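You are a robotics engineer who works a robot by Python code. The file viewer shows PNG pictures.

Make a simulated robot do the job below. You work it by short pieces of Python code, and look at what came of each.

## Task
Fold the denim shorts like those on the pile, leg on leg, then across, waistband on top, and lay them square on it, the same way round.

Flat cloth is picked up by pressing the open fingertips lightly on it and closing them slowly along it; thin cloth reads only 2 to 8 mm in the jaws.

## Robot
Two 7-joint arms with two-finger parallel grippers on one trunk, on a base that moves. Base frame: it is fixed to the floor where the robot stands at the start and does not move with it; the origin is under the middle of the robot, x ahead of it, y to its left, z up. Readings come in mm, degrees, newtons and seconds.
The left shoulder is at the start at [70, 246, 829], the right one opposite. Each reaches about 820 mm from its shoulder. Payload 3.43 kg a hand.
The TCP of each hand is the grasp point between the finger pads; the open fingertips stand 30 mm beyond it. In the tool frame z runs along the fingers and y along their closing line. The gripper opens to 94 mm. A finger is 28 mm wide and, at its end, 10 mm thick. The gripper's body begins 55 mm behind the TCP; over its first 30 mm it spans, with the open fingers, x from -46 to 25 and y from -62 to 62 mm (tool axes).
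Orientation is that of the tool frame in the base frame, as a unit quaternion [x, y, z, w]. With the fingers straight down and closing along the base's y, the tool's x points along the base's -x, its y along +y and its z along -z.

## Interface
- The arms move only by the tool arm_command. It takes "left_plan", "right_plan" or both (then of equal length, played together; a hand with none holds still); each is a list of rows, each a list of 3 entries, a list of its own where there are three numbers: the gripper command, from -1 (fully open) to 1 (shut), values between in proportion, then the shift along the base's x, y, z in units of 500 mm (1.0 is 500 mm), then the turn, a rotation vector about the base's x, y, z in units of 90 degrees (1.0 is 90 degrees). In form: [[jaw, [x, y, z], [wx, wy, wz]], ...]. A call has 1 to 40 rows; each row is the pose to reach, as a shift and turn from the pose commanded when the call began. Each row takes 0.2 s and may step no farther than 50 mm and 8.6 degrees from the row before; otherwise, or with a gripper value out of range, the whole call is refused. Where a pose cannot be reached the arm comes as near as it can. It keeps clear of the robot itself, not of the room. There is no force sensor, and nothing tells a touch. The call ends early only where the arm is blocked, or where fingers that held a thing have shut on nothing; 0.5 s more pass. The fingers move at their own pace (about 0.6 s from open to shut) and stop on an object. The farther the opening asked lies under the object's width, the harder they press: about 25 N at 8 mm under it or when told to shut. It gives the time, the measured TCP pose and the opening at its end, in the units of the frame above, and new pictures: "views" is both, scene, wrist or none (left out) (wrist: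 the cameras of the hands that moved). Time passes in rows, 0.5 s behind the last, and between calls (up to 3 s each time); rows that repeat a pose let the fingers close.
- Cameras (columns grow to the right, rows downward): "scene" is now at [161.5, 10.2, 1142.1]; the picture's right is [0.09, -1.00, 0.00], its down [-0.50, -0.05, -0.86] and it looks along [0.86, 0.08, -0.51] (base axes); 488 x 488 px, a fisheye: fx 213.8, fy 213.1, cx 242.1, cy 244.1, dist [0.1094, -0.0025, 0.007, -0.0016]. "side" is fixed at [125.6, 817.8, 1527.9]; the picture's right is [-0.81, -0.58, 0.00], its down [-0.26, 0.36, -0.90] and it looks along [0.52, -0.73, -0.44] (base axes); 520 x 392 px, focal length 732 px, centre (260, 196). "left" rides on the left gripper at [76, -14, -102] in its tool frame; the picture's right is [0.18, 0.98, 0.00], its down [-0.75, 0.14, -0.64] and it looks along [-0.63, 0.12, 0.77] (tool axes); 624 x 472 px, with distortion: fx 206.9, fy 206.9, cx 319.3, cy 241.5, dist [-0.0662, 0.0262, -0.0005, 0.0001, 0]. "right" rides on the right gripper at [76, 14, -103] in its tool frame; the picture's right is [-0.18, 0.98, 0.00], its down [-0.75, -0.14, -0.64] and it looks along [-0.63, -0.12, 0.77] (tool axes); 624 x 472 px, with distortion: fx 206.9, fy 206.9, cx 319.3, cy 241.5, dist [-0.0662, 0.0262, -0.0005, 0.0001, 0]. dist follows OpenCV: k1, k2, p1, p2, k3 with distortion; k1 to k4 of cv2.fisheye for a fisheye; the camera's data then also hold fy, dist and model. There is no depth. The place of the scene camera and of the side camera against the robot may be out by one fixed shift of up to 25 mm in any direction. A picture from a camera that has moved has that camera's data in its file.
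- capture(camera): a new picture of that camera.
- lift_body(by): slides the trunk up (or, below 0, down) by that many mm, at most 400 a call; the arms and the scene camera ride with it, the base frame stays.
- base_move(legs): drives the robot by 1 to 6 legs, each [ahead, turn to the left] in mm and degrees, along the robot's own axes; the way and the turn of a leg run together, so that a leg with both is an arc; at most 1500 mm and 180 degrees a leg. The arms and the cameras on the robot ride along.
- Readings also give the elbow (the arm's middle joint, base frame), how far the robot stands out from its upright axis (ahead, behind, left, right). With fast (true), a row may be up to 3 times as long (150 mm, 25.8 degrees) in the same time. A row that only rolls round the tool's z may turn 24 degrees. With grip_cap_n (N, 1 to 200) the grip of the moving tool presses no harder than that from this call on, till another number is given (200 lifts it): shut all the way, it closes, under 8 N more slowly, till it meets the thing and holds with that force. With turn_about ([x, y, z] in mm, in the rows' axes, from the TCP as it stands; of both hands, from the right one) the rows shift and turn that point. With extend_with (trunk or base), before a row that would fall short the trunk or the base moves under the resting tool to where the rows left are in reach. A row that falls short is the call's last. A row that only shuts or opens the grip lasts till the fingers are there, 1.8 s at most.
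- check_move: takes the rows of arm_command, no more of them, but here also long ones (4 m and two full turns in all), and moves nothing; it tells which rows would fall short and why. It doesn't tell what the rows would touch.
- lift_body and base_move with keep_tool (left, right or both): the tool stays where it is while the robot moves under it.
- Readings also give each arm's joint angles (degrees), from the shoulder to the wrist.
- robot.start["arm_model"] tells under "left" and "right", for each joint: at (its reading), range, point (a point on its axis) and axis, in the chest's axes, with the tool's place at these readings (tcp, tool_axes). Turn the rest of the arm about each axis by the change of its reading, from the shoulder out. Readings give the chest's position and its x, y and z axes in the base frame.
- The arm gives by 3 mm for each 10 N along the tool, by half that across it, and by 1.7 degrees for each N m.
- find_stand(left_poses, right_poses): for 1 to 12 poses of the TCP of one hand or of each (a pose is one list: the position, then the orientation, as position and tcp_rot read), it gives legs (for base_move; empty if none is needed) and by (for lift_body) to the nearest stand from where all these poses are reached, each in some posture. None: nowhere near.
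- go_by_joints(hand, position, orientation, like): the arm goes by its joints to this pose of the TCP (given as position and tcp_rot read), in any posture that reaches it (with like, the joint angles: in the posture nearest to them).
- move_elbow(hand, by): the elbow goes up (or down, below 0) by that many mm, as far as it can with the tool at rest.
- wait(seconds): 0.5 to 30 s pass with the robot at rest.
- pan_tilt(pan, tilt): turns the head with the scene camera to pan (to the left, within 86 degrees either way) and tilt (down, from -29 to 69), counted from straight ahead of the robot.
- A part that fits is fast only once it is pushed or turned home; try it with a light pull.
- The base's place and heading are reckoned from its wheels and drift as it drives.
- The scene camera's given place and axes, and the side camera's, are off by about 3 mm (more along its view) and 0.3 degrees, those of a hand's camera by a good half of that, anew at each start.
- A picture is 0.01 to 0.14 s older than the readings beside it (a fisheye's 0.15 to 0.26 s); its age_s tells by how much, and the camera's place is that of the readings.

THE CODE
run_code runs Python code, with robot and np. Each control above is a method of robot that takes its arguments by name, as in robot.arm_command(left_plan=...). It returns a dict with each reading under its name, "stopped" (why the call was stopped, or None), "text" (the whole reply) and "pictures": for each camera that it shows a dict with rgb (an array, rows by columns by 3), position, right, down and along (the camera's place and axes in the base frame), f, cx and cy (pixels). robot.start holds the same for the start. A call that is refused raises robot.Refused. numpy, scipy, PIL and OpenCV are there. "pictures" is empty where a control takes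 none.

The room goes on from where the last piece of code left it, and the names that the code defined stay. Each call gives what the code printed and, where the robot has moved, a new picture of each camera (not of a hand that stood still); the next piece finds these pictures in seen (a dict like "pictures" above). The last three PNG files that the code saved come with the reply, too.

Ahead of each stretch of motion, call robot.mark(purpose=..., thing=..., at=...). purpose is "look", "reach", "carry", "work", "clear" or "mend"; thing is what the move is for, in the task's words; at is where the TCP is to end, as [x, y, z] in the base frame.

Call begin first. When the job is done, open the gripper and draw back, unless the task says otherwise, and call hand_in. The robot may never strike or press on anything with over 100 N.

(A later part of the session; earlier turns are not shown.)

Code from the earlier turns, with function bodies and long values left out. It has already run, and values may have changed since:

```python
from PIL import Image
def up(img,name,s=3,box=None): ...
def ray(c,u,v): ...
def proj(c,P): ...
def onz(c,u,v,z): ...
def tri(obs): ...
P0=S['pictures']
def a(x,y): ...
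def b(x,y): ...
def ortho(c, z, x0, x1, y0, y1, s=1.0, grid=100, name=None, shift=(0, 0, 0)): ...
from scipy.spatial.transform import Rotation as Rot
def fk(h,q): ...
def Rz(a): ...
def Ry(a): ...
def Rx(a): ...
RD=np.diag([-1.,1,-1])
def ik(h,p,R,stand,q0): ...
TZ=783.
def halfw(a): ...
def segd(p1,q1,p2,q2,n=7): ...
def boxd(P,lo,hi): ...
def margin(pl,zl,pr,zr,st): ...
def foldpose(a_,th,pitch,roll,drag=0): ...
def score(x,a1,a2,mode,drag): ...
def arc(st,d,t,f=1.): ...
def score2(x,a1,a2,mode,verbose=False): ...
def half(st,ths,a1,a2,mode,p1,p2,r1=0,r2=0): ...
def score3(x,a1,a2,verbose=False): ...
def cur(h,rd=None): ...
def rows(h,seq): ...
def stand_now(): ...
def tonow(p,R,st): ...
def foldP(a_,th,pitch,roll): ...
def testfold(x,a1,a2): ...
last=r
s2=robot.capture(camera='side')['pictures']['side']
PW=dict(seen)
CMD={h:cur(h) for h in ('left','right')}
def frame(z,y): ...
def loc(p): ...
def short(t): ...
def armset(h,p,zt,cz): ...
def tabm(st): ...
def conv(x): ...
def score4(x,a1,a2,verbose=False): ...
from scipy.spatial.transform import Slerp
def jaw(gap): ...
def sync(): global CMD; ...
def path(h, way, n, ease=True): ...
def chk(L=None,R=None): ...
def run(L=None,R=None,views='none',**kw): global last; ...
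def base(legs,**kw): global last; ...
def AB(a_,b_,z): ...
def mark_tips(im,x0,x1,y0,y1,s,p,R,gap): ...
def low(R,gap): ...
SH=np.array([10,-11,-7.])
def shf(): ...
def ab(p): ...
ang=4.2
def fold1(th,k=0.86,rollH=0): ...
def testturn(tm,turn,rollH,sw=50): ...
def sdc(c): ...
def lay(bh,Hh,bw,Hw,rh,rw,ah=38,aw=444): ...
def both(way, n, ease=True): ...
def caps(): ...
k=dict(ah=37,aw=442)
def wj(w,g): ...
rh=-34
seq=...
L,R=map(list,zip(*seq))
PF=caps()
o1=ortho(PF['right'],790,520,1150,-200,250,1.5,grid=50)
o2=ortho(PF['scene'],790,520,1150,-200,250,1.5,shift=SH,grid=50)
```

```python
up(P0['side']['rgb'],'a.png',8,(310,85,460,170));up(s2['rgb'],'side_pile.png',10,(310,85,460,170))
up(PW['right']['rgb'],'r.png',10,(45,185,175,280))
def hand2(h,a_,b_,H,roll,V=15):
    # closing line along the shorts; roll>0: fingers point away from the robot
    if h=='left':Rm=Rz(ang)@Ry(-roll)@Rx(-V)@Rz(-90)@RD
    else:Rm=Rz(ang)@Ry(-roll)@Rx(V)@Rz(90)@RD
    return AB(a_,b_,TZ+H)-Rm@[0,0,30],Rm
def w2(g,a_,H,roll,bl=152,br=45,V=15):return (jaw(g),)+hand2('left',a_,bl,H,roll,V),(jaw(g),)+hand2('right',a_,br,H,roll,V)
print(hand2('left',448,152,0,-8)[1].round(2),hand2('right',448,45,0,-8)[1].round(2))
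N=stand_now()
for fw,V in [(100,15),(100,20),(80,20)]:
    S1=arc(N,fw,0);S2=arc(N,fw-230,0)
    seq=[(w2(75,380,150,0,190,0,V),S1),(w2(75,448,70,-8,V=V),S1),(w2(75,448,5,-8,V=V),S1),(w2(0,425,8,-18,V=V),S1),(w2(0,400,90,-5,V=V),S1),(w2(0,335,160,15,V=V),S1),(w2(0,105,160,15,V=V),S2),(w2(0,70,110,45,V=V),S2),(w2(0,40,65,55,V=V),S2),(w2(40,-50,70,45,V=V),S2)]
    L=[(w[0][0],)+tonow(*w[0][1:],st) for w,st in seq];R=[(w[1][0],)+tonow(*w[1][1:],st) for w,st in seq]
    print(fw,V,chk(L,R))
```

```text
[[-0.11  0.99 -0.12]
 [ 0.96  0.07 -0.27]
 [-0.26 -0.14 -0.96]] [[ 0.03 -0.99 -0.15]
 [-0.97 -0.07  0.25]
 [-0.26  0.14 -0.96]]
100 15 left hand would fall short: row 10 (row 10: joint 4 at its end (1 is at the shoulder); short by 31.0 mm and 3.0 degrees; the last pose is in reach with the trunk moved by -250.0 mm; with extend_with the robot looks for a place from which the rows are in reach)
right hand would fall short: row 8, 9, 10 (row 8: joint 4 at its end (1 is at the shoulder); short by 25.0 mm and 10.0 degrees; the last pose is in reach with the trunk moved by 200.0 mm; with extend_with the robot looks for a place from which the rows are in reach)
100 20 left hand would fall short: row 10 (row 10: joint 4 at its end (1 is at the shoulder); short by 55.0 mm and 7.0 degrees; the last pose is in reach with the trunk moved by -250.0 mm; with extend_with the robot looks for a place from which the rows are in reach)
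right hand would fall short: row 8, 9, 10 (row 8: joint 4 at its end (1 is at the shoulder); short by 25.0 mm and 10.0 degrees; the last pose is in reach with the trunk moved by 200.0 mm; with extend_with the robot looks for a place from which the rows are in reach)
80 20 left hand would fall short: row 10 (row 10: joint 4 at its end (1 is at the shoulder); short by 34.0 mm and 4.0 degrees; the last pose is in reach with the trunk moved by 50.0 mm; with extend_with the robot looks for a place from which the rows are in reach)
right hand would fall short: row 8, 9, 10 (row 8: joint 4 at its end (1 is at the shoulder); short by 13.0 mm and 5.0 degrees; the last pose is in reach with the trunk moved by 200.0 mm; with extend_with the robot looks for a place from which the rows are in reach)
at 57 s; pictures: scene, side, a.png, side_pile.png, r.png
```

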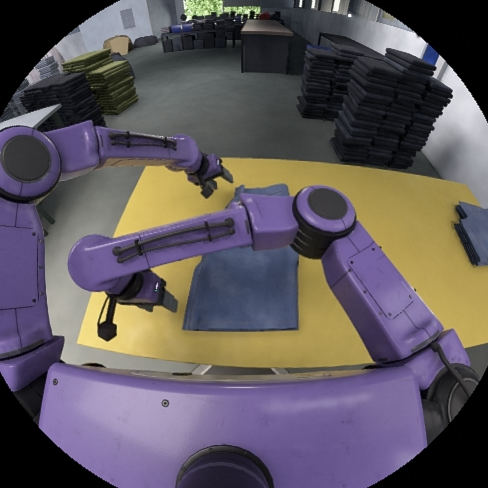

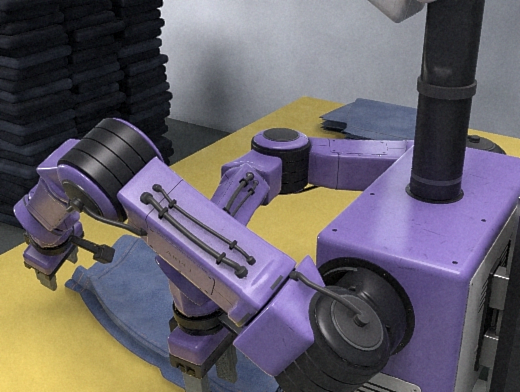

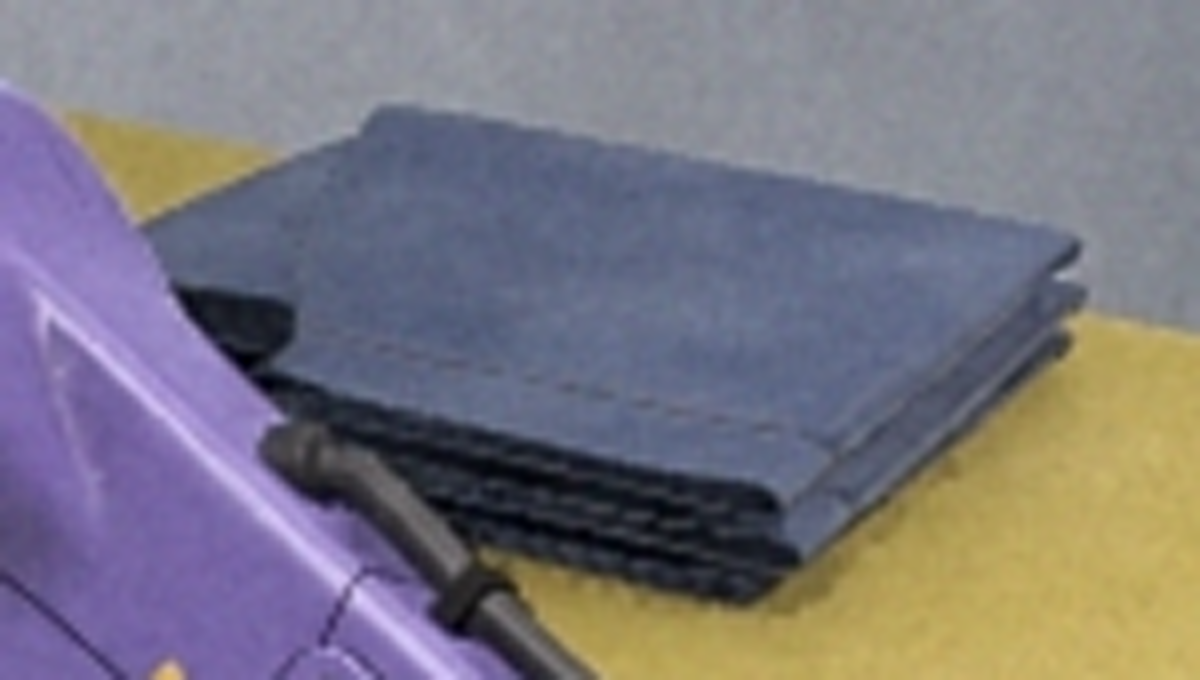

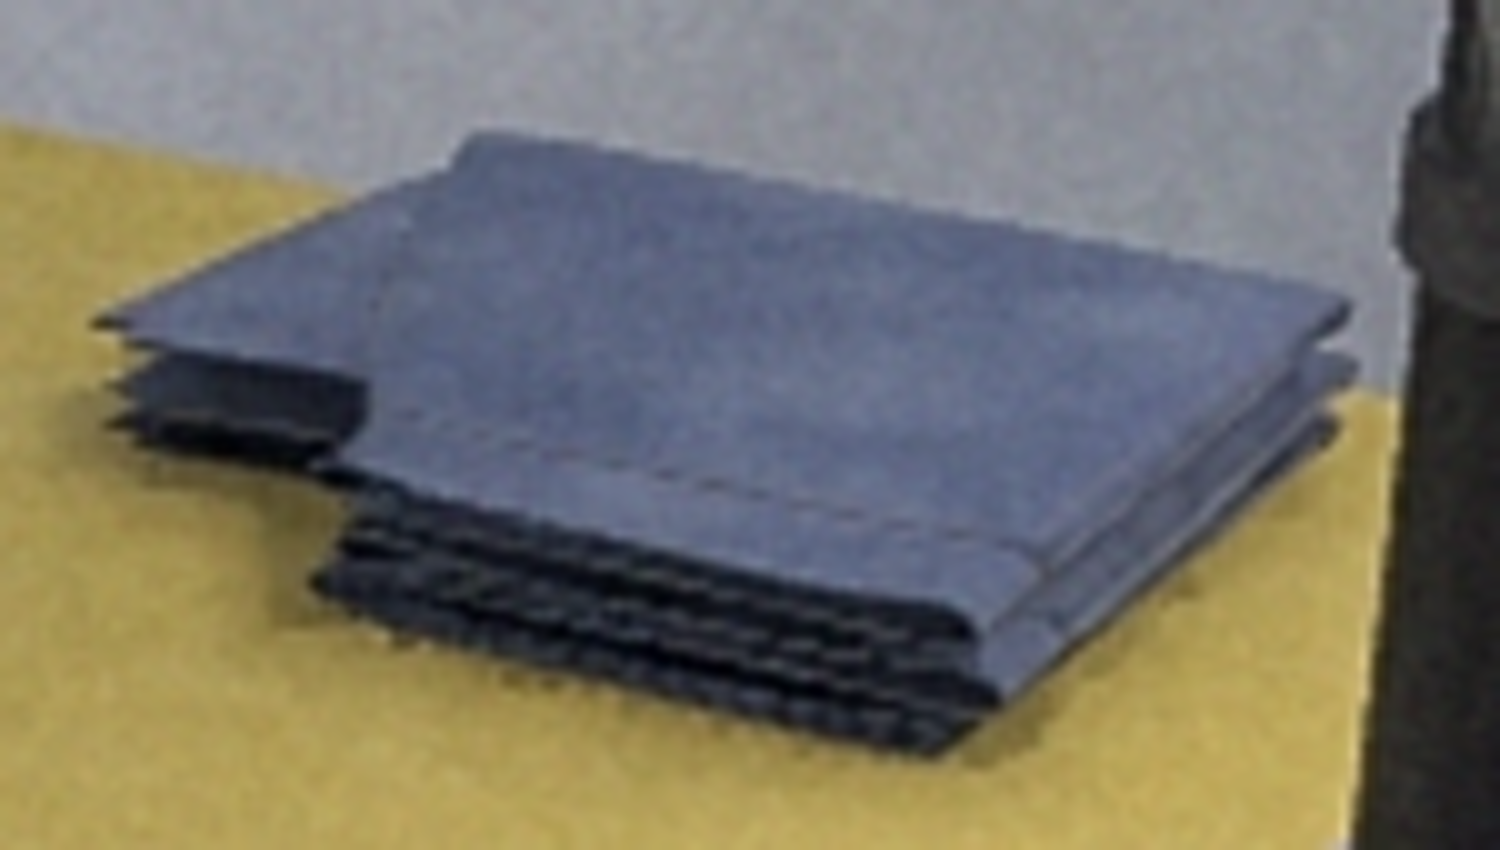

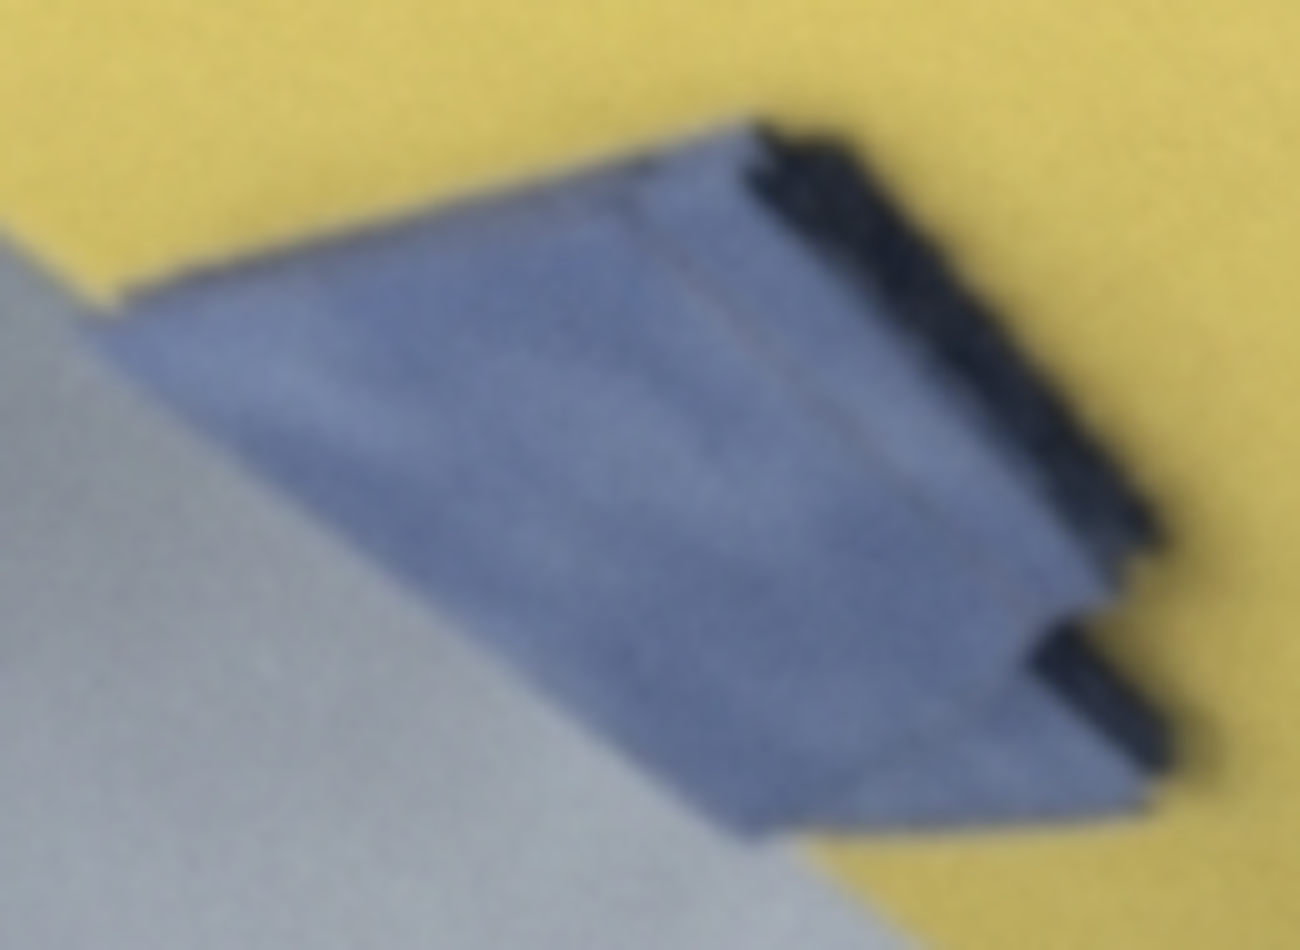

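```python
print(last['robot x, y, heading'], cur('left')[0], cur('right')[0])
S2c=sdc(s2)
def sp(x,y):return (S2c,310+(x+.5)/10-.5,85+(y+.5)/10-.5)
def rp(x,y):return (PW['right'],45+(x+.5)/10-.5,185+(y+.5)/10-.5)
for nm,o in dict(waist_out=[sp(310,465),rp(1115,600)],waist_cf=[sp(980,620),rp(745,170)],fold_near=[sp(1350,305),rp(85,325)],fold_far=[sp(470,135),rp(745,845)],hem_out=[sp(92,323),rp(1155,805)]).items():
    print(nm,tri(o),onz(*o[0],832).round(),onz(*o[1],832).round())
N=stand_now()
for fw,back,V,ro in [(95,300,15,55),(95,330,15,55),(95,300,13,48),(95,270,13,48)]:
    S1=arc(N,fw,0);S2=arc(N,fw-back,0)
    seq=[(w2(75,380,150,0,190,0,V),S1),(w2(75,448,70,-8,V=V),S1),(w2(75,448,5,-8,V=V),S1),(w2(0,425,8,-18,V=V),S1),(w2(0,400,90,-5,V=V),S1),(w2(0,335,160,15,V=V),S1),(w2(0,105,160,25,V=V),S2),(w2(0,70,110,45,V=V),S2),(w2(0,40,65,ro,V=V),S2),(w2(40,-50,70,ro-15,V=V),S2)]
    L=[(w[0][0],)+tonow(*w[0][1:],st) for w,st in seq];R=[(w[1][0],)+tonow(*w[1][1:],st) for w,st in seq]
    print(fw,back,V,ro,[x[:130] for x in chk(L,R).split('\n')])
```

```text
[369.8, 27.7, 4.7] [1023.9  142.7  872.5] [625.1 222.2 877.9]
waist_out (array([1003.7, -777.9,  830.5]), [1.5, 1.5]) [1003. -774.  832.] [1001. -777.  832.]
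waist_cf (array([ 815.1, -772.6,  832.6]), [2.6, 2.6]) [ 814. -777.  832.] [ 817. -771.  832.]
fold_near (array([  827. , -1031.2,   836. ]), [3.0, 3.0]) [  830. -1047.   832.] [  830. -1034.   832.]
fold_far (array([ 1091.6, -1023.2,   837.1]), [1.0, 1.0]) [ 1099. -1036.   832.] [ 1095. -1032.   832.]
hem_out (array([1108.8, -841.9,  828.5]), [2.0, 2.0]) [1106. -833.  832.] [1104. -838.  832.]
95 300 15 55 ['right hand would fall short: row 9, 10 (row 9: joint 4 at its end (1 is at the shoulder); short by 8.0 mm and 1.0 degrees; the las']
95 330 15 55 ['right hand would fall short: row 10 (row 10: joint 4 at its end (1 is at the shoulder); short by 55.0 mm and 10.0 degrees; the las']
95 300 13 48 ['right hand would fall short: row 10 (row 10: joint 4 at its end (1 is at the shoulder); short by 76.0 mm and 13.0 degrees; the las']
95 270 13 48 ['right hand would fall short: row 9, 10 (row 9: joint 4 at its end (1 is at the shoulder); short by 47.0 mm and 3.0 degrees; the la']
at 57 s; pictures: scene, side
```

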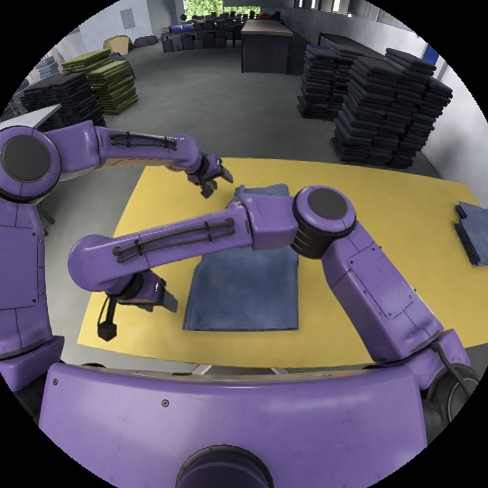

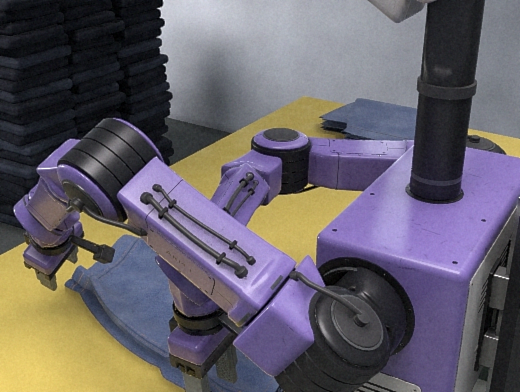

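```python
def w2(g,a_,H,roll,bl=152,br=45,Vl=25,Vr=3):return (jaw(g),)+hand2('left',a_,bl,H,roll,Vl),(jaw(g),)+hand2('right',a_,br,H,roll,Vr)
for fw,back,Vl,Vr,ro,dz in [(90,220,25,3,45,0),(90,240,25,3,50,0),(90,270,25,3,50,0),(90,220,25,3,50,70),(90,300,25,3,55,0),(90,220,25,0,50,110)]:
    k2=dict(Vl=Vl,Vr=Vr)
    N2=N[:3]+(N[3]+dz,)
    S1=arc(N2,fw,0);S2=arc(N2,fw-back,0)
    seq=[(w2(75,380,150,0,190,0,**k2),S1),(w2(75,448,70,-8,**k2),S1),(w2(75,448,5,-8,**k2),S1),(w2(0,420,8,-18,**k2),S1),(w2(0,395,80,-5,**k2),S1),(w2(0,338,135,20,**k2),S1),(w2(0,118,135,20,**k2),S2),(w2(0,75,100,42,**k2),S2),(w2(0,45,65,ro,**k2),S2),(w2(40,-50,80,ro-30,**k2),S2),(w2(90,240,100,0,230,60,**k2),S2),(w2(90,240,5,-10,230,60,**k2),S2)]
    L=[(w[0][0],)+tonow(*w[0][1:],st) for w,st in seq];R=[(w[1][0],)+tonow(*w[1][1:],st) for w,st in seq]
    print(fw,back,Vl,Vr,ro,dz,[x[:130] for x in chk(L,R).split('\n')])
```

```text
90 220 25 3 45 0 ['right hand would fall short: row 8, 9, 10 (row 8: joint 4 at its end (1 is at the shoulder); short by 11.0 mm and 4.0 degrees; ano']
90 240 25 3 50 0 ['right hand would fall short: row 9, 10 (row 9: joint 4 at its end (1 is at the shoulder); short by 48.0 mm and 8.0 degrees; anothe']
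90 270 25 3 50 0 ['right hand would fall short: row 9, 10 (row 9: joint 4 at its end (1 is at the shoulder); short by 12.0 mm and 2.0 degrees; anothe']
90 220 25 3 50 70 ['right hand would fall short: row 8, 9, 10, 11 (row 8: joint 4 at its end (1 is at the shoulder); short by 3.0 mm and 1.0 degrees; ']
90 300 25 3 55 0 ['left hand would fall short: row 12 (row 12: the arm is stretched; short by 72.0 mm and 9.0 degrees; no clear posture reaches the l', 'right hand would fall short: row 10, 12 (row 10: joint 4 at its end (1 is at the shoulder); short by 60.0 mm and 22.0 degrees; no ']
90 220 25 0 50 110 ['right hand would fall short: row 10, 11 (row 10: joint 4 at its end (1 is at the shoulder); short by 71.0 mm and 27.0 degrees; ano']
at 57 s; pictures: scene, side
```

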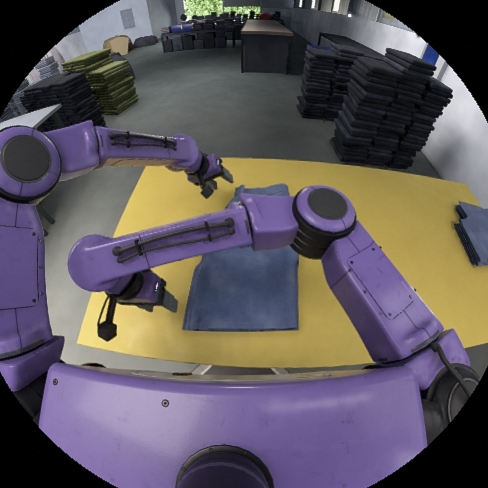

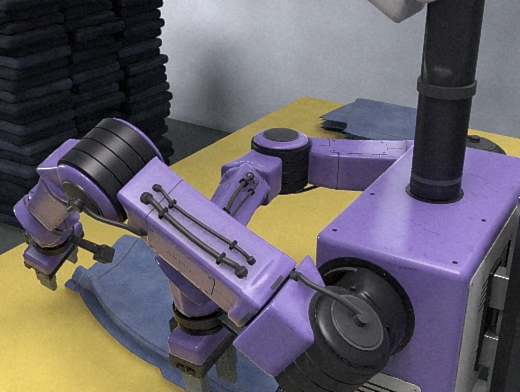

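```python
k2=dict(Vl=22,Vr=6)
fw,back,ro=90,340,52
S1=arc(N,fw,0);Sm=arc(N,fw-200,0);S2=arc(N,fw-back,0)
seq=[(w2(75,380,150,0,190,0,**k2),S1),(w2(75,448,70,-8,**k2),S1),(w2(75,448,5,-8,**k2),S1),(w2(0,420,8,-18,**k2),S1),(w2(0,395,80,-5,**k2),S1),(w2(0,335,135,20,**k2),S1),(w2(0,135,135,20,**k2),Sm),(w2(0,135,135,20,**k2),S2),(w2(0,75,100,42,**k2),S2),(w2(0,45,65,ro,**k2),S2),(w2(40,-50,80,ro-30,**k2),S2)]
L=[(w[0][0],)+tonow(*w[0][1:],st) for w,st in seq];R=[(w[1][0],)+tonow(*w[1][1:],st) for w,st in seq]
t=chk(L,R);print(t)
if t.startswith('every'):
    hov=w2(75,448,85,-8,**k2)
    robot.mark(purpose="reach",thing="denim shorts, waistband",at=hov[1][1].round().tolist())
    base([[90,0]])
    pl,Rl=CMD['left'];pr,Rr=CMD['right']
    def mid(Ra,Rb,f):return Slerp([0,1],Rot.from_matrix([Ra,Rb]))(f).as_matrix()
    m1=((jaw(60),np.array([1085,165,905.]),mid(Rl,hov[0][2],.35)),(jaw(60),np.array([780,60,935.]),mid(Rr,hov[1][2],.35)))
    m2=((jaw(72),np.array([1060,115,910.]),mid(Rl,hov[0][2],.72)),(jaw(72),np.array([920,-55,935.]),mid(Rr,hov[1][2],.72)))
    L,R=both([m1,m2,hov],17)
    t=chk(L,R);print(t)
    if t.startswith('every'):run(L,R);print(last['text'])
```

```text
every row is in reach
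None [459.7, 40.0, 5.1] [459.5, 35.3, 1055.9]
every row is in reach
left cmd [1052.7   61.9  895.5] meas-cmd [ 0.5  0.4 -1.1] rot err 0.3 gap 73.3
right cmd [1061.9  -59.1  897.5] meas-cmd [ 0.6 -0.1 -0.4] rot err 0.3 gap 74.1
t: 62.6
left_position: [1053.2, 62.3, 894.4]
left_tcp_rot: [0.655, 0.728, -0.18, 0.093]
left_finger_gap: 73.3
left_joint angles: [109.5, 3.1, 53.0, 54.0, -5.3, -81.5, -33.4]
left_elbow: [789.0, 302.0, 1136.0]
right_position: [1062.5, -59.2, 897.1]
right_tcp_rot: [0.728, -0.681, -0.083, 0.016]
right_finger_gap: 74.1
right_joint angles: [77.1, 23.8, 117.6, 66.6, -48.5, -137.3, 3.0]
right_elbow: [829.0, -274.0, 1007.0]
left joints allow a turn about the tool's z of: [160.0, -230.0]
right joints allow a turn about the tool's z of: [230.0, -190.0]
trunk travel left (down, up): [-636.0, 204.0]
robot x, y, heading: [459.7, 40.0, 5.1]
stands out: [680.0, 270.0, 320.0, 420.0]
chest position: [460.4, 35.4, 1055.6]
chest axes: [[0.9965, 0.0841, 0.0], [-0.0841, 0.9965, 0.0], [0.0, 0.0, 1.0]]
head pan, tilt: [-0.1, 57.9]
at 63 s; pictures: scene, right, left, side
```

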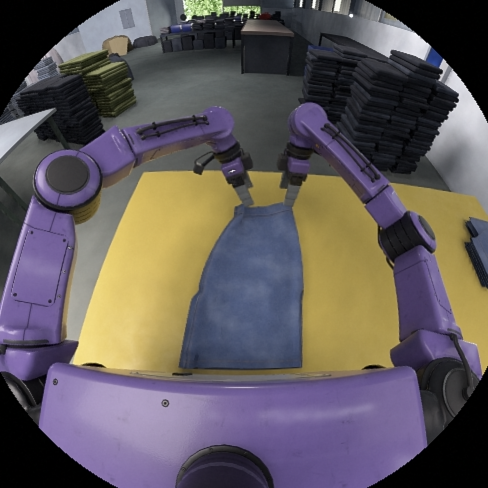

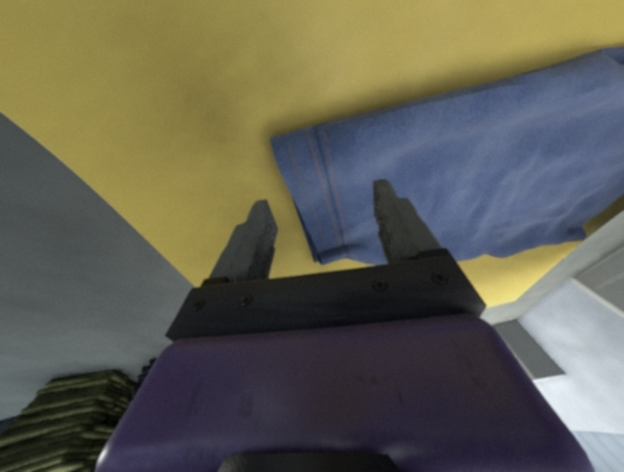

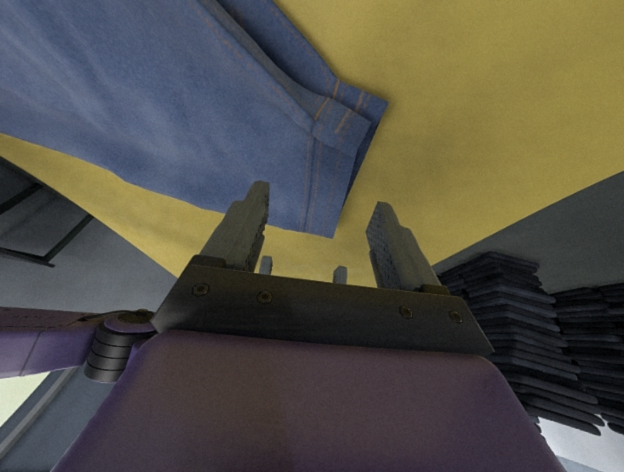

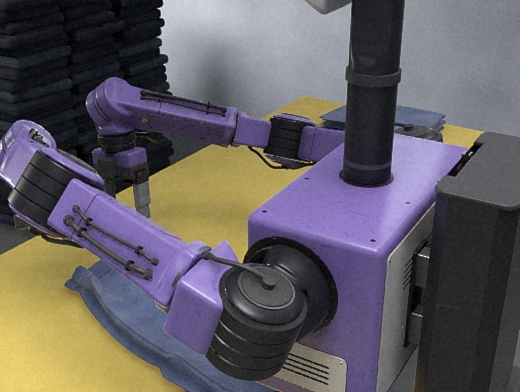

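```python
PK=dict(seen)
g=w2(75,448,5,-8,**k2)
ims=[]
for h in ('left','right'):
    im=ortho(PK[h],795,920,1160,-140,160,2.6,grid=50)
    for w in g:mark_tips(im,920,1160,-140,160,2.6,w[1],w[2],75)
    ims.append(im)
Image.fromarray(np.hstack(ims)).save('o1.png')
ortho(PK['scene'],792,540,1160,-200,250,1.6,shift=SH,grid=50,name='o2.png')
print('lower outer corner',tri([(PK['left'],388,103),(PK['right'],322,264)]),onz(PK['left'],388,103,792))
print('upper outer corner',tri([(PK['left'],371,122),(PK['right'],316,262)]))
print('cf corner',tri([(PK['left'],333,238),(PK['right'],272,140)]))
up(PK['left']['rgb'],'l.png',5,(220,60,460,280))
```

```text
lower outer corner (array([1067.8,   99.1,  795.4]), [6.7, 6.7]) [1075.29305353   98.19581878  792.        ]
upper outer corner (array([1069.2,   84.6,  799.5]), [0.4, 0.4])
cf corner (array([1090.2,  -88.6,  804.1]), [3.7, 3.7])
at 63 s; pictures: o1.png, o2.png, l.png
```

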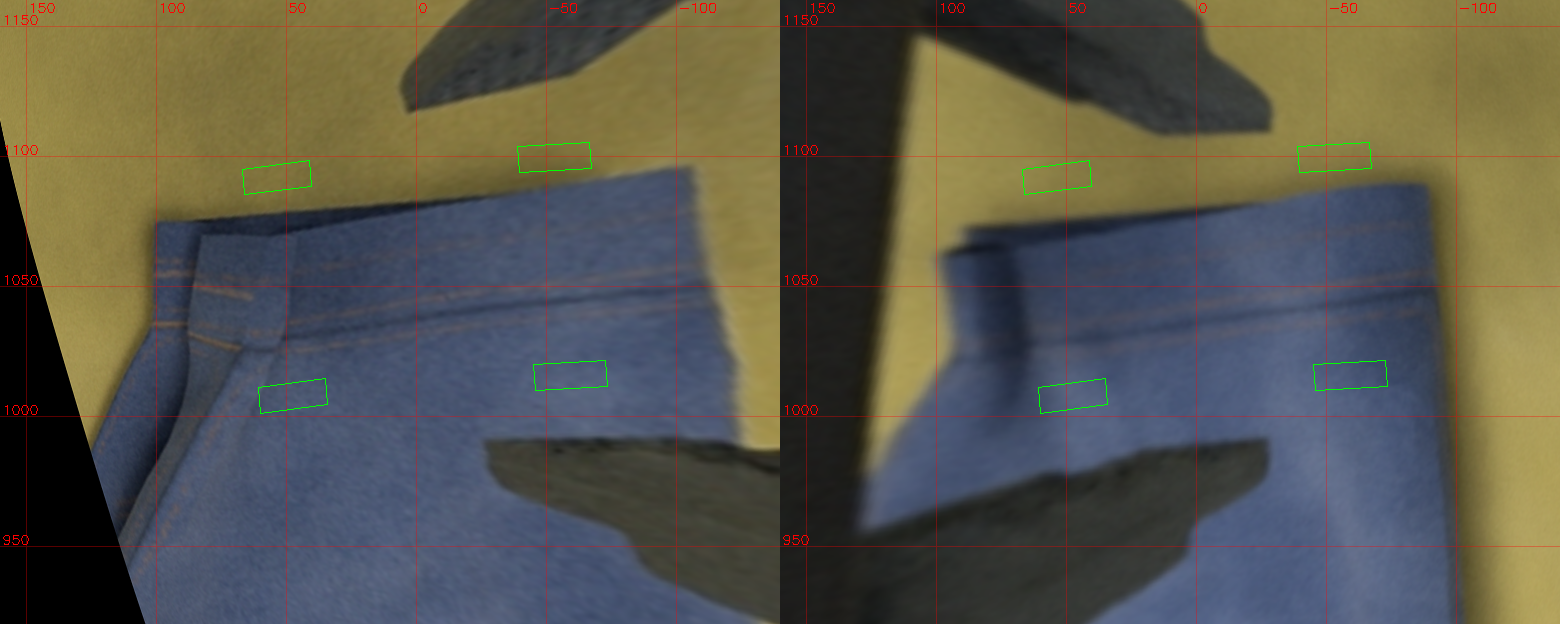

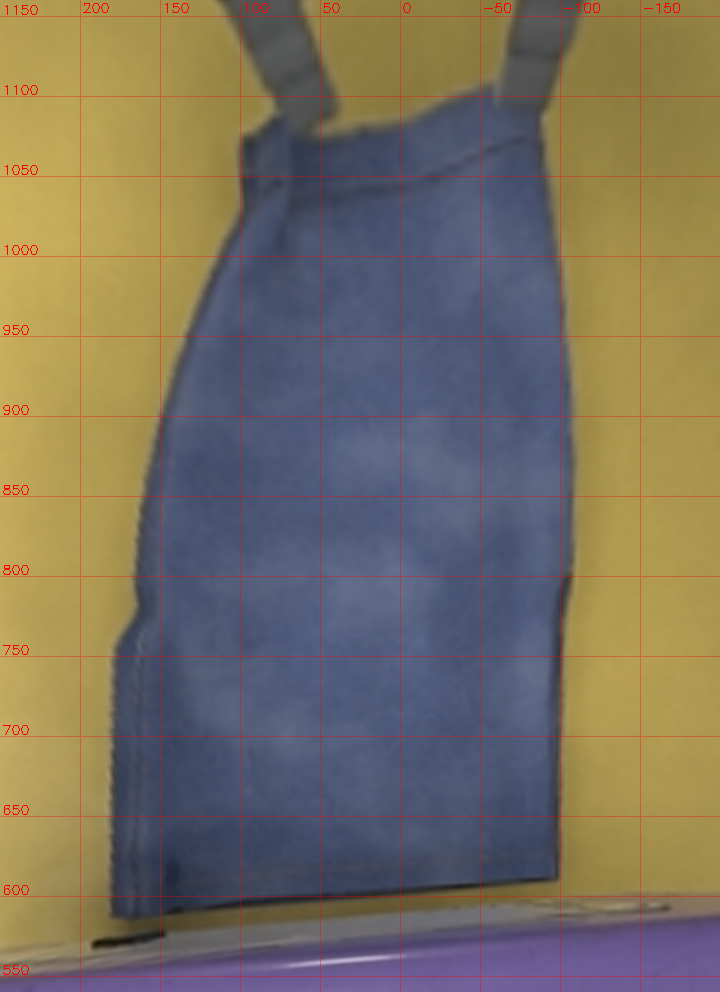

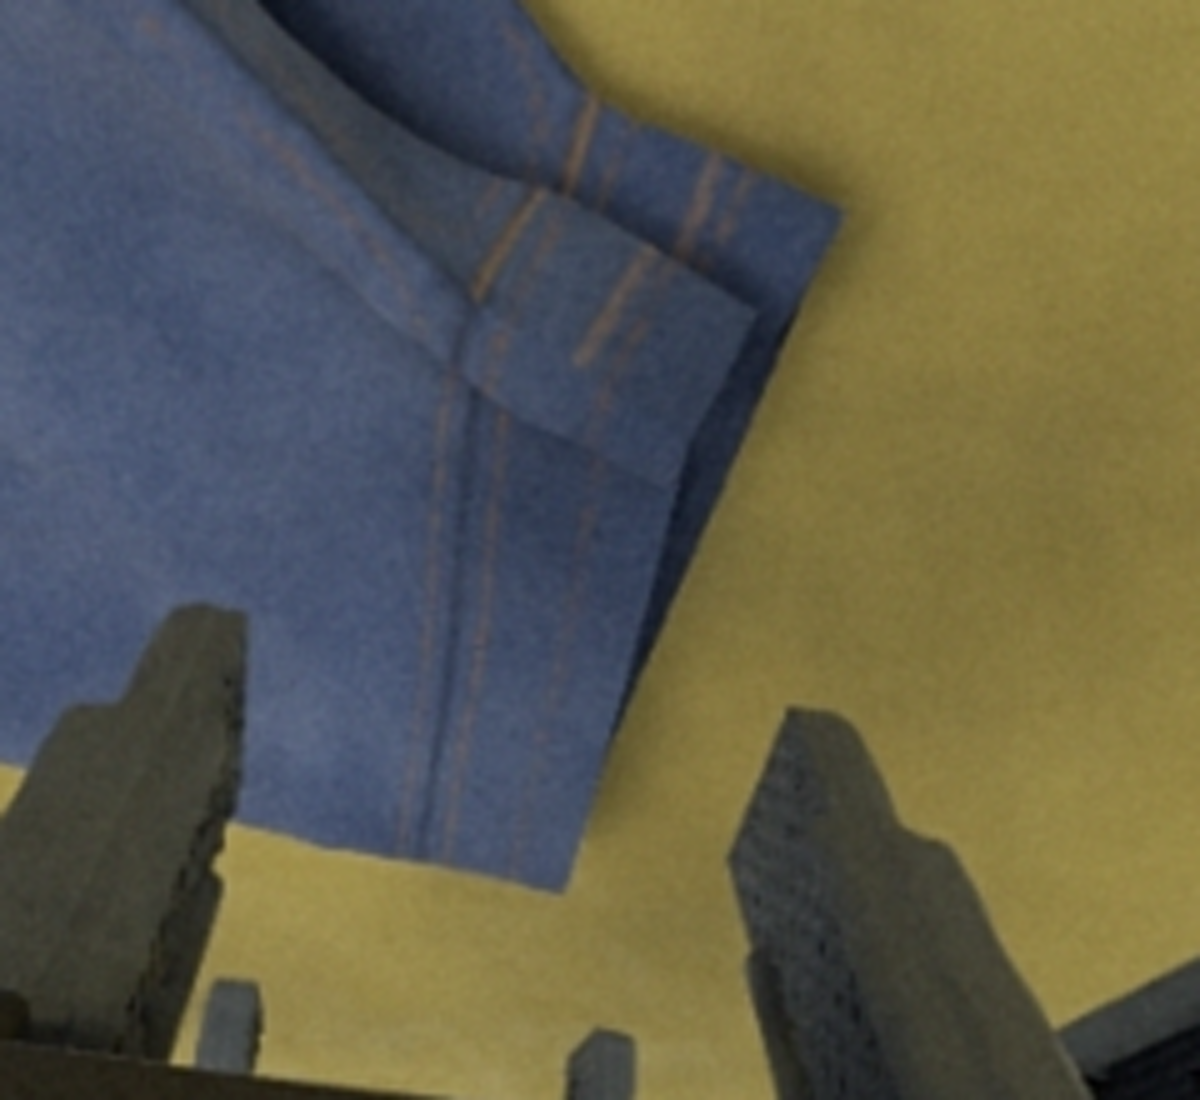

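```python
def pinch(h,a_in,b_,gap,thick,z0,V,comp=0.85,g0=75,maxroll=17):
    gg=max(gap,14)
    roll=-min(maxroll,np.degrees(np.arcsin(thick/(gg+10))))
    a_=a_in+g0/2-comp*(g0-gg)/2
    p,Rm=hand2(h,a_,b_,0,roll,V)
    zl=min((p+Rm@[dx,sy*(gg/2+8),30])[2] for dx in (-12.5,12.5) for sy in (-1,1))
    return (jaw(gap),p+[0,0,z0-zl],Rm)
def pw(gap,z0):return pinch('left',407.5,150,gap,7,z0,22),pinch('right',408,47,gap,7,z0,6)
g=pw(75,779.5)
robot.mark(purpose="reach",thing="denim shorts, waistband",at=g[1][1].round().tolist())
L,R=both([g],8)
full=[pw(gp,779) for gp in (68,61,54,47,40,33,26,20,0,0)]
t=chk(L+[w[0] for w in full],R+[w[1] for w in full]);print(t)
if t.startswith('every'):run(L,R)
```

```text
every row is in reach
left cmd [1048.3   59.6  815.6] meas-cmd [0.5 0.1 0.8] rot err 0.2 gap 73.3
right cmd [1057.5  -57.4  814.3] meas-cmd [0.7 0.  0.5] rot err 0.2 gap 73.7
at 65 s; pictures: scene, right, left, side
```

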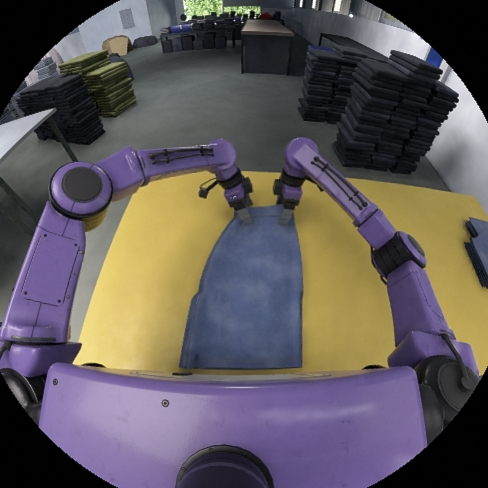

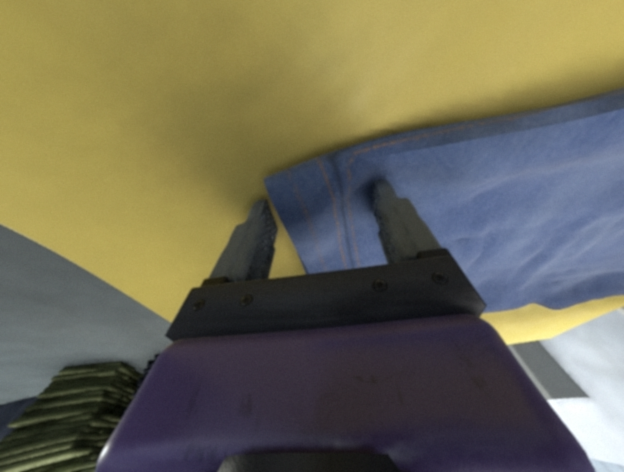

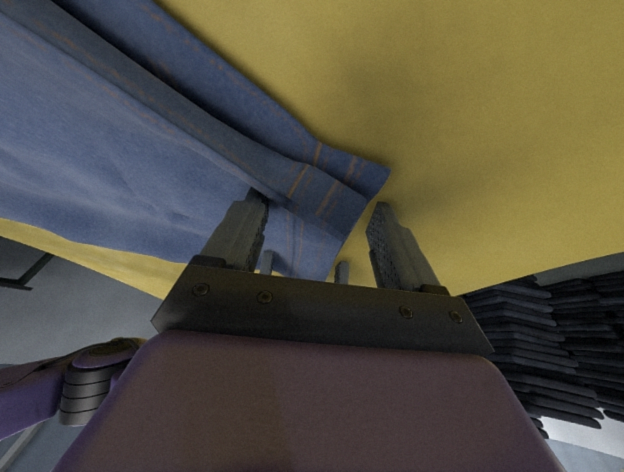

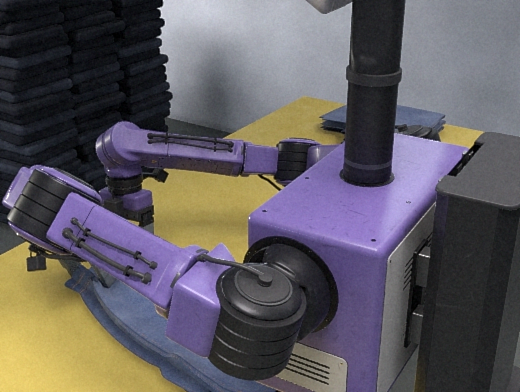

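```python
full=[pw(gp,z0) for gp,z0 in zip((73,67,60,53,46,39,32,26,20,0,0),(778.3,778,778,778,778,778,778,778,778,778.5,778.5))]
L,R=map(list,zip(*full))
robot.mark(purpose="work",thing="denim shorts, pinch the waistband",at=R[-1][1].round().tolist())
run(L,R)
PM=caps()
up(PM['left']['rgb'],'l.png',5,(200,100,440,290));up(PM['right']['rgb'],'r.png',5,(200,100,440,290))
```

```text
left cmd [1028.2   58.1  814. ] meas-cmd [ 0.6 -0.2  2.9] rot err 0.6 gap 11.8
right cmd [1037.9  -58.9  812.7] meas-cmd [0.6 1.7 3.3] rot err 0.4 gap 10.3
at 68 s; pictures: scene, right, left, side, l.png, r.png
```

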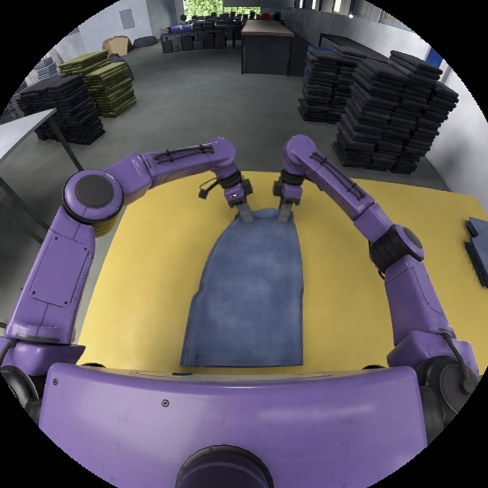

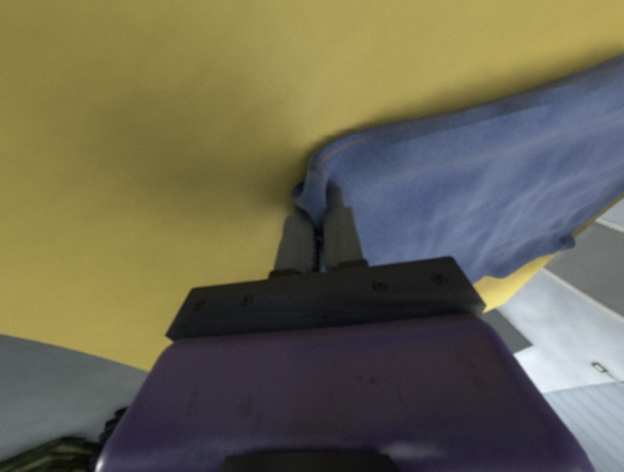

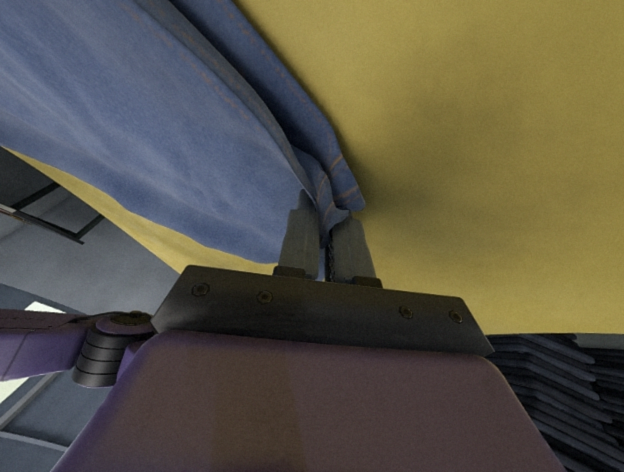

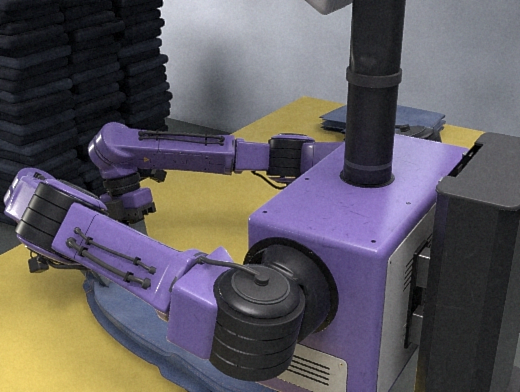

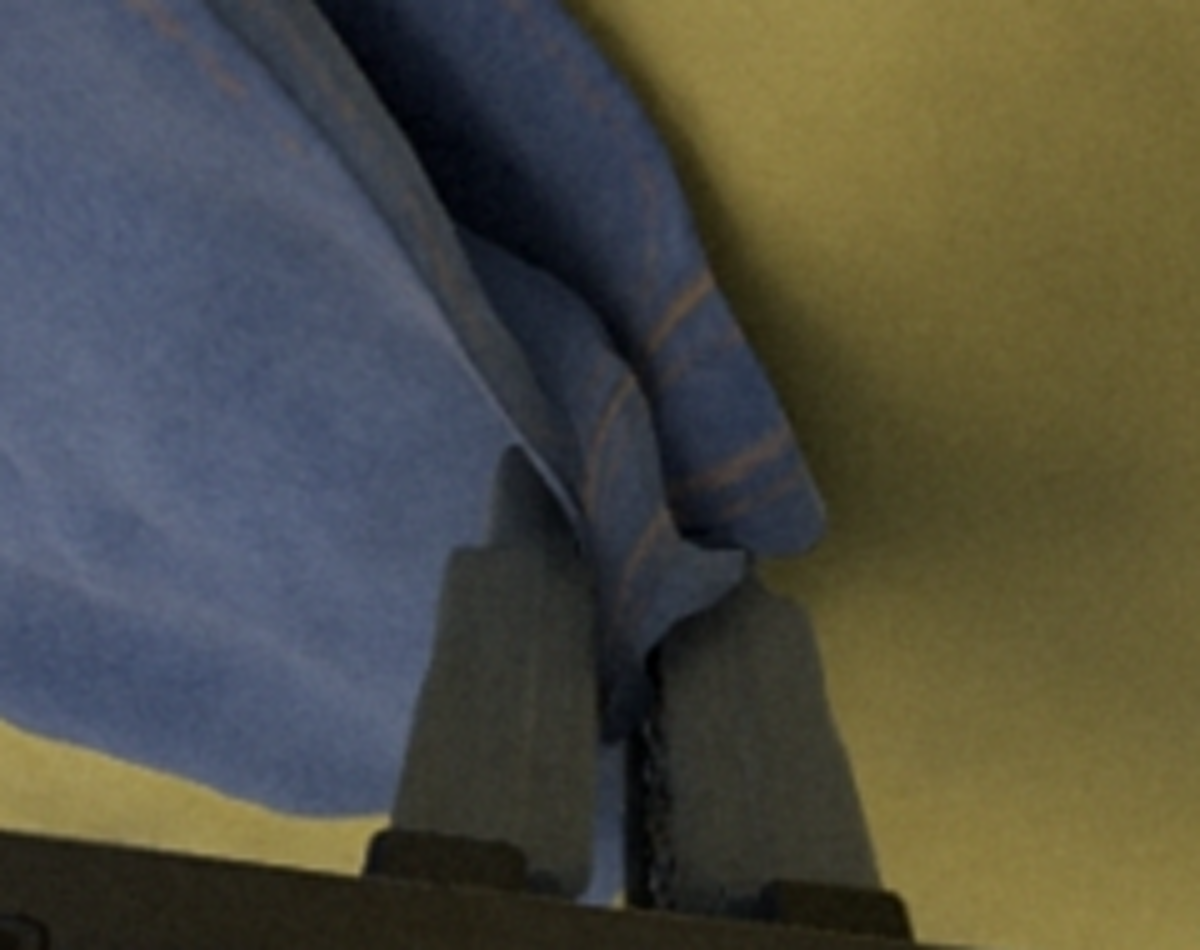

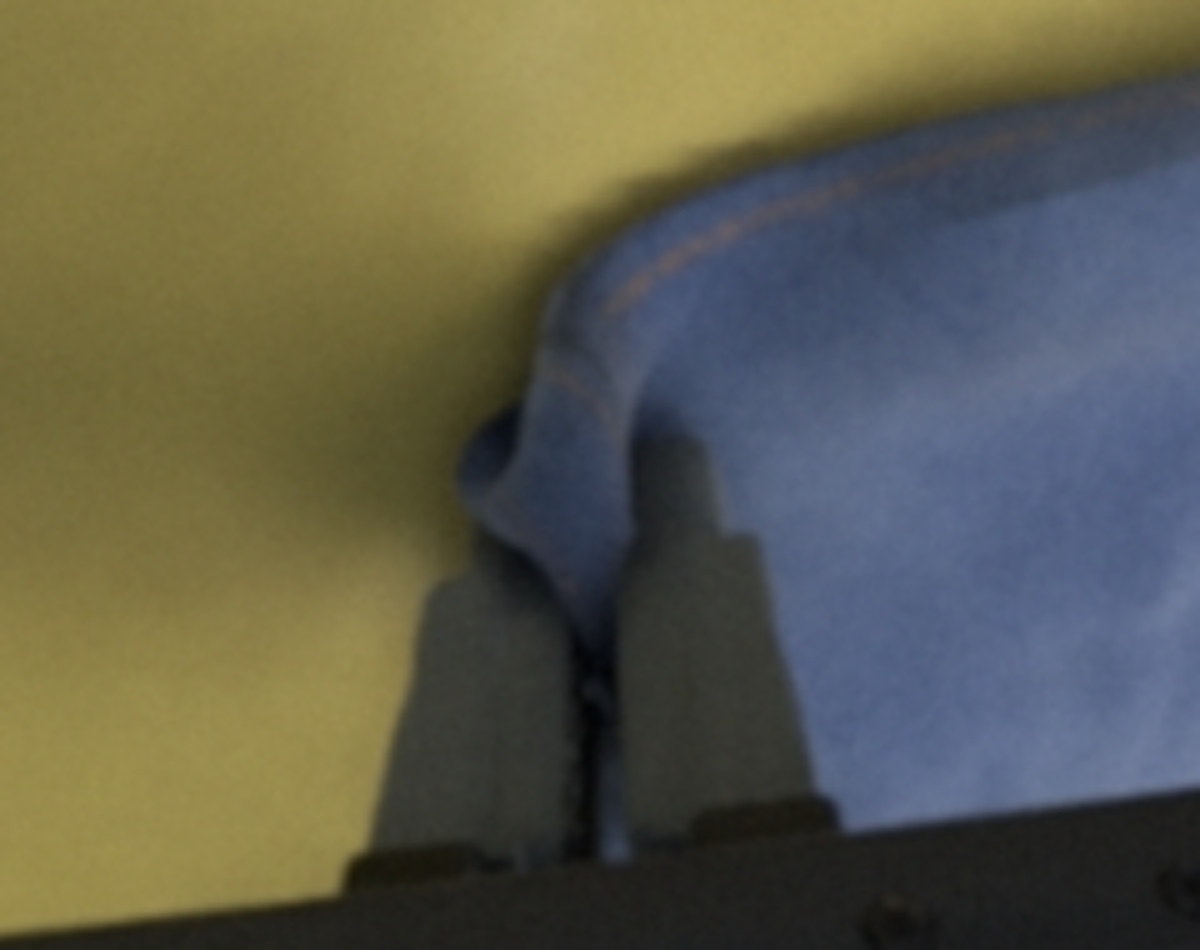

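```python
k2=dict(Vl=22,Vr=6,bl=150,br=47)
way=[w2(0,412,40,-12,**k2),w2(0,394,80,-2,**k2),w2(0,367,113,10,**k2),w2(0,335,137,20,**k2)]
L,R=both(way,9)
robot.mark(purpose="work",thing="denim shorts, fold across",at=R[-1][1].round().tolist())
t=chk(L,R);print(t)
if t.startswith('every'):run(L,R)
```

```text
every row is in reach
left cmd [926.8  50.6 946.1] meas-cmd [ 0.6  0.1 -0.3] rot err 0.2 gap 10.6
right cmd [934.7 -66.5 948. ] meas-cmd [ 0.2  0.2 -0.5] rot err 0.4 gap 9.5
at 70 s; pictures: scene, right, left, side
```

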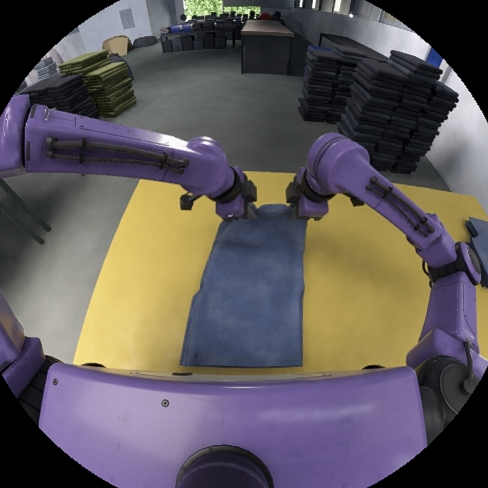

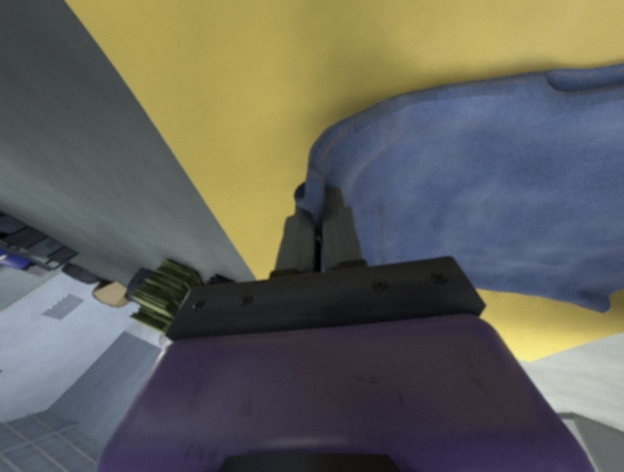

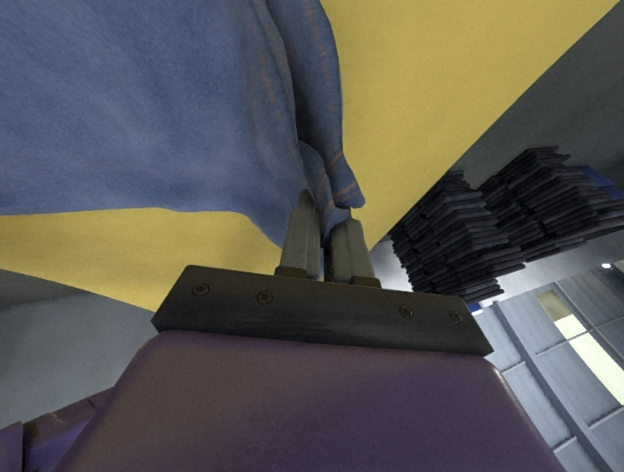

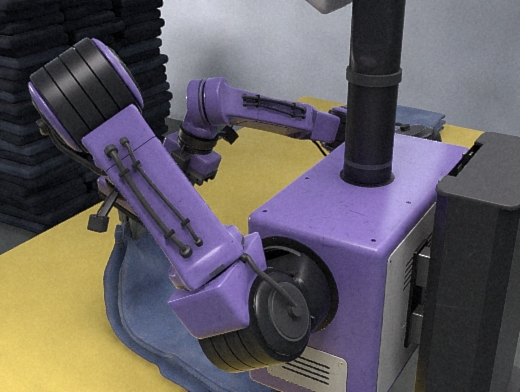

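```python
robot.mark(purpose="work",thing="denim shorts, fold across",at=w2(0,140,137,20,**k2)[1][1].round().tolist())
base([[-195,0]]);print(cur('left')[0],cur('right')[0],last['left_finger_gap'],last['right_finger_gap'])
base([[-145,0]],keep_tool='both');print(last['text'])
PN=caps()
ortho(PN['scene'],790,480,1000,-200,250,1.8,shift=SH,grid=50,name='o2.png');
for h in ('left','right'):print(ab(cur(h)[0]+cur(h)[1]@[0,0,30]))
```

```text
None [268.1, 18.8, 5.1] [268.6, 18.0, 1055.9]
[736.2  33.6 945.9] [743.8 -83.  947.7] 10.6 9.5
None [125.9, 7.2, 5.0] [126.7, 6.7, 1055.2]
t: 75.7
left_position: [738.8, 34.4, 945.1]
left_tcp_rot: [0.681, 0.687, -0.006, 0.254]
left_finger_gap: 10.6
left_joint angles: [125.4, 8.5, 47.8, 77.2, -29.2, -47.1, -37.4]
left_elbow: [420.0, 300.0, 1207.0]
right_position: [746.5, -81.9, 947.0]
right_tcp_rot: [0.726, -0.664, 0.078, -0.162]
right_finger_gap: 9.5
right_joint angles: [72.3, 31.0, 125.5, 88.8, -77.5, -119.7, -3.4]
right_elbow: [480.0, -339.0, 993.0]
trunk travel left (down, up): [-635.0, 205.0]
robot x, y, heading: [125.9, 7.2, 5.0]
stands out: [640.0, 270.0, 340.0, 450.0]
chest position: [126.7, 6.7, 1055.2]
chest axes: [[0.9964, 0.0847, -0.0007], [-0.0847, 0.9964, 0.0001], [0.0007, 0.0, 1.0]]
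head pan, tilt: [-0.1, 57.9]
[146.21455351 147.46476531]
[146.07138001  45.47212751]
at 76 s; pictures: scene, right, left, side, o2.png
```

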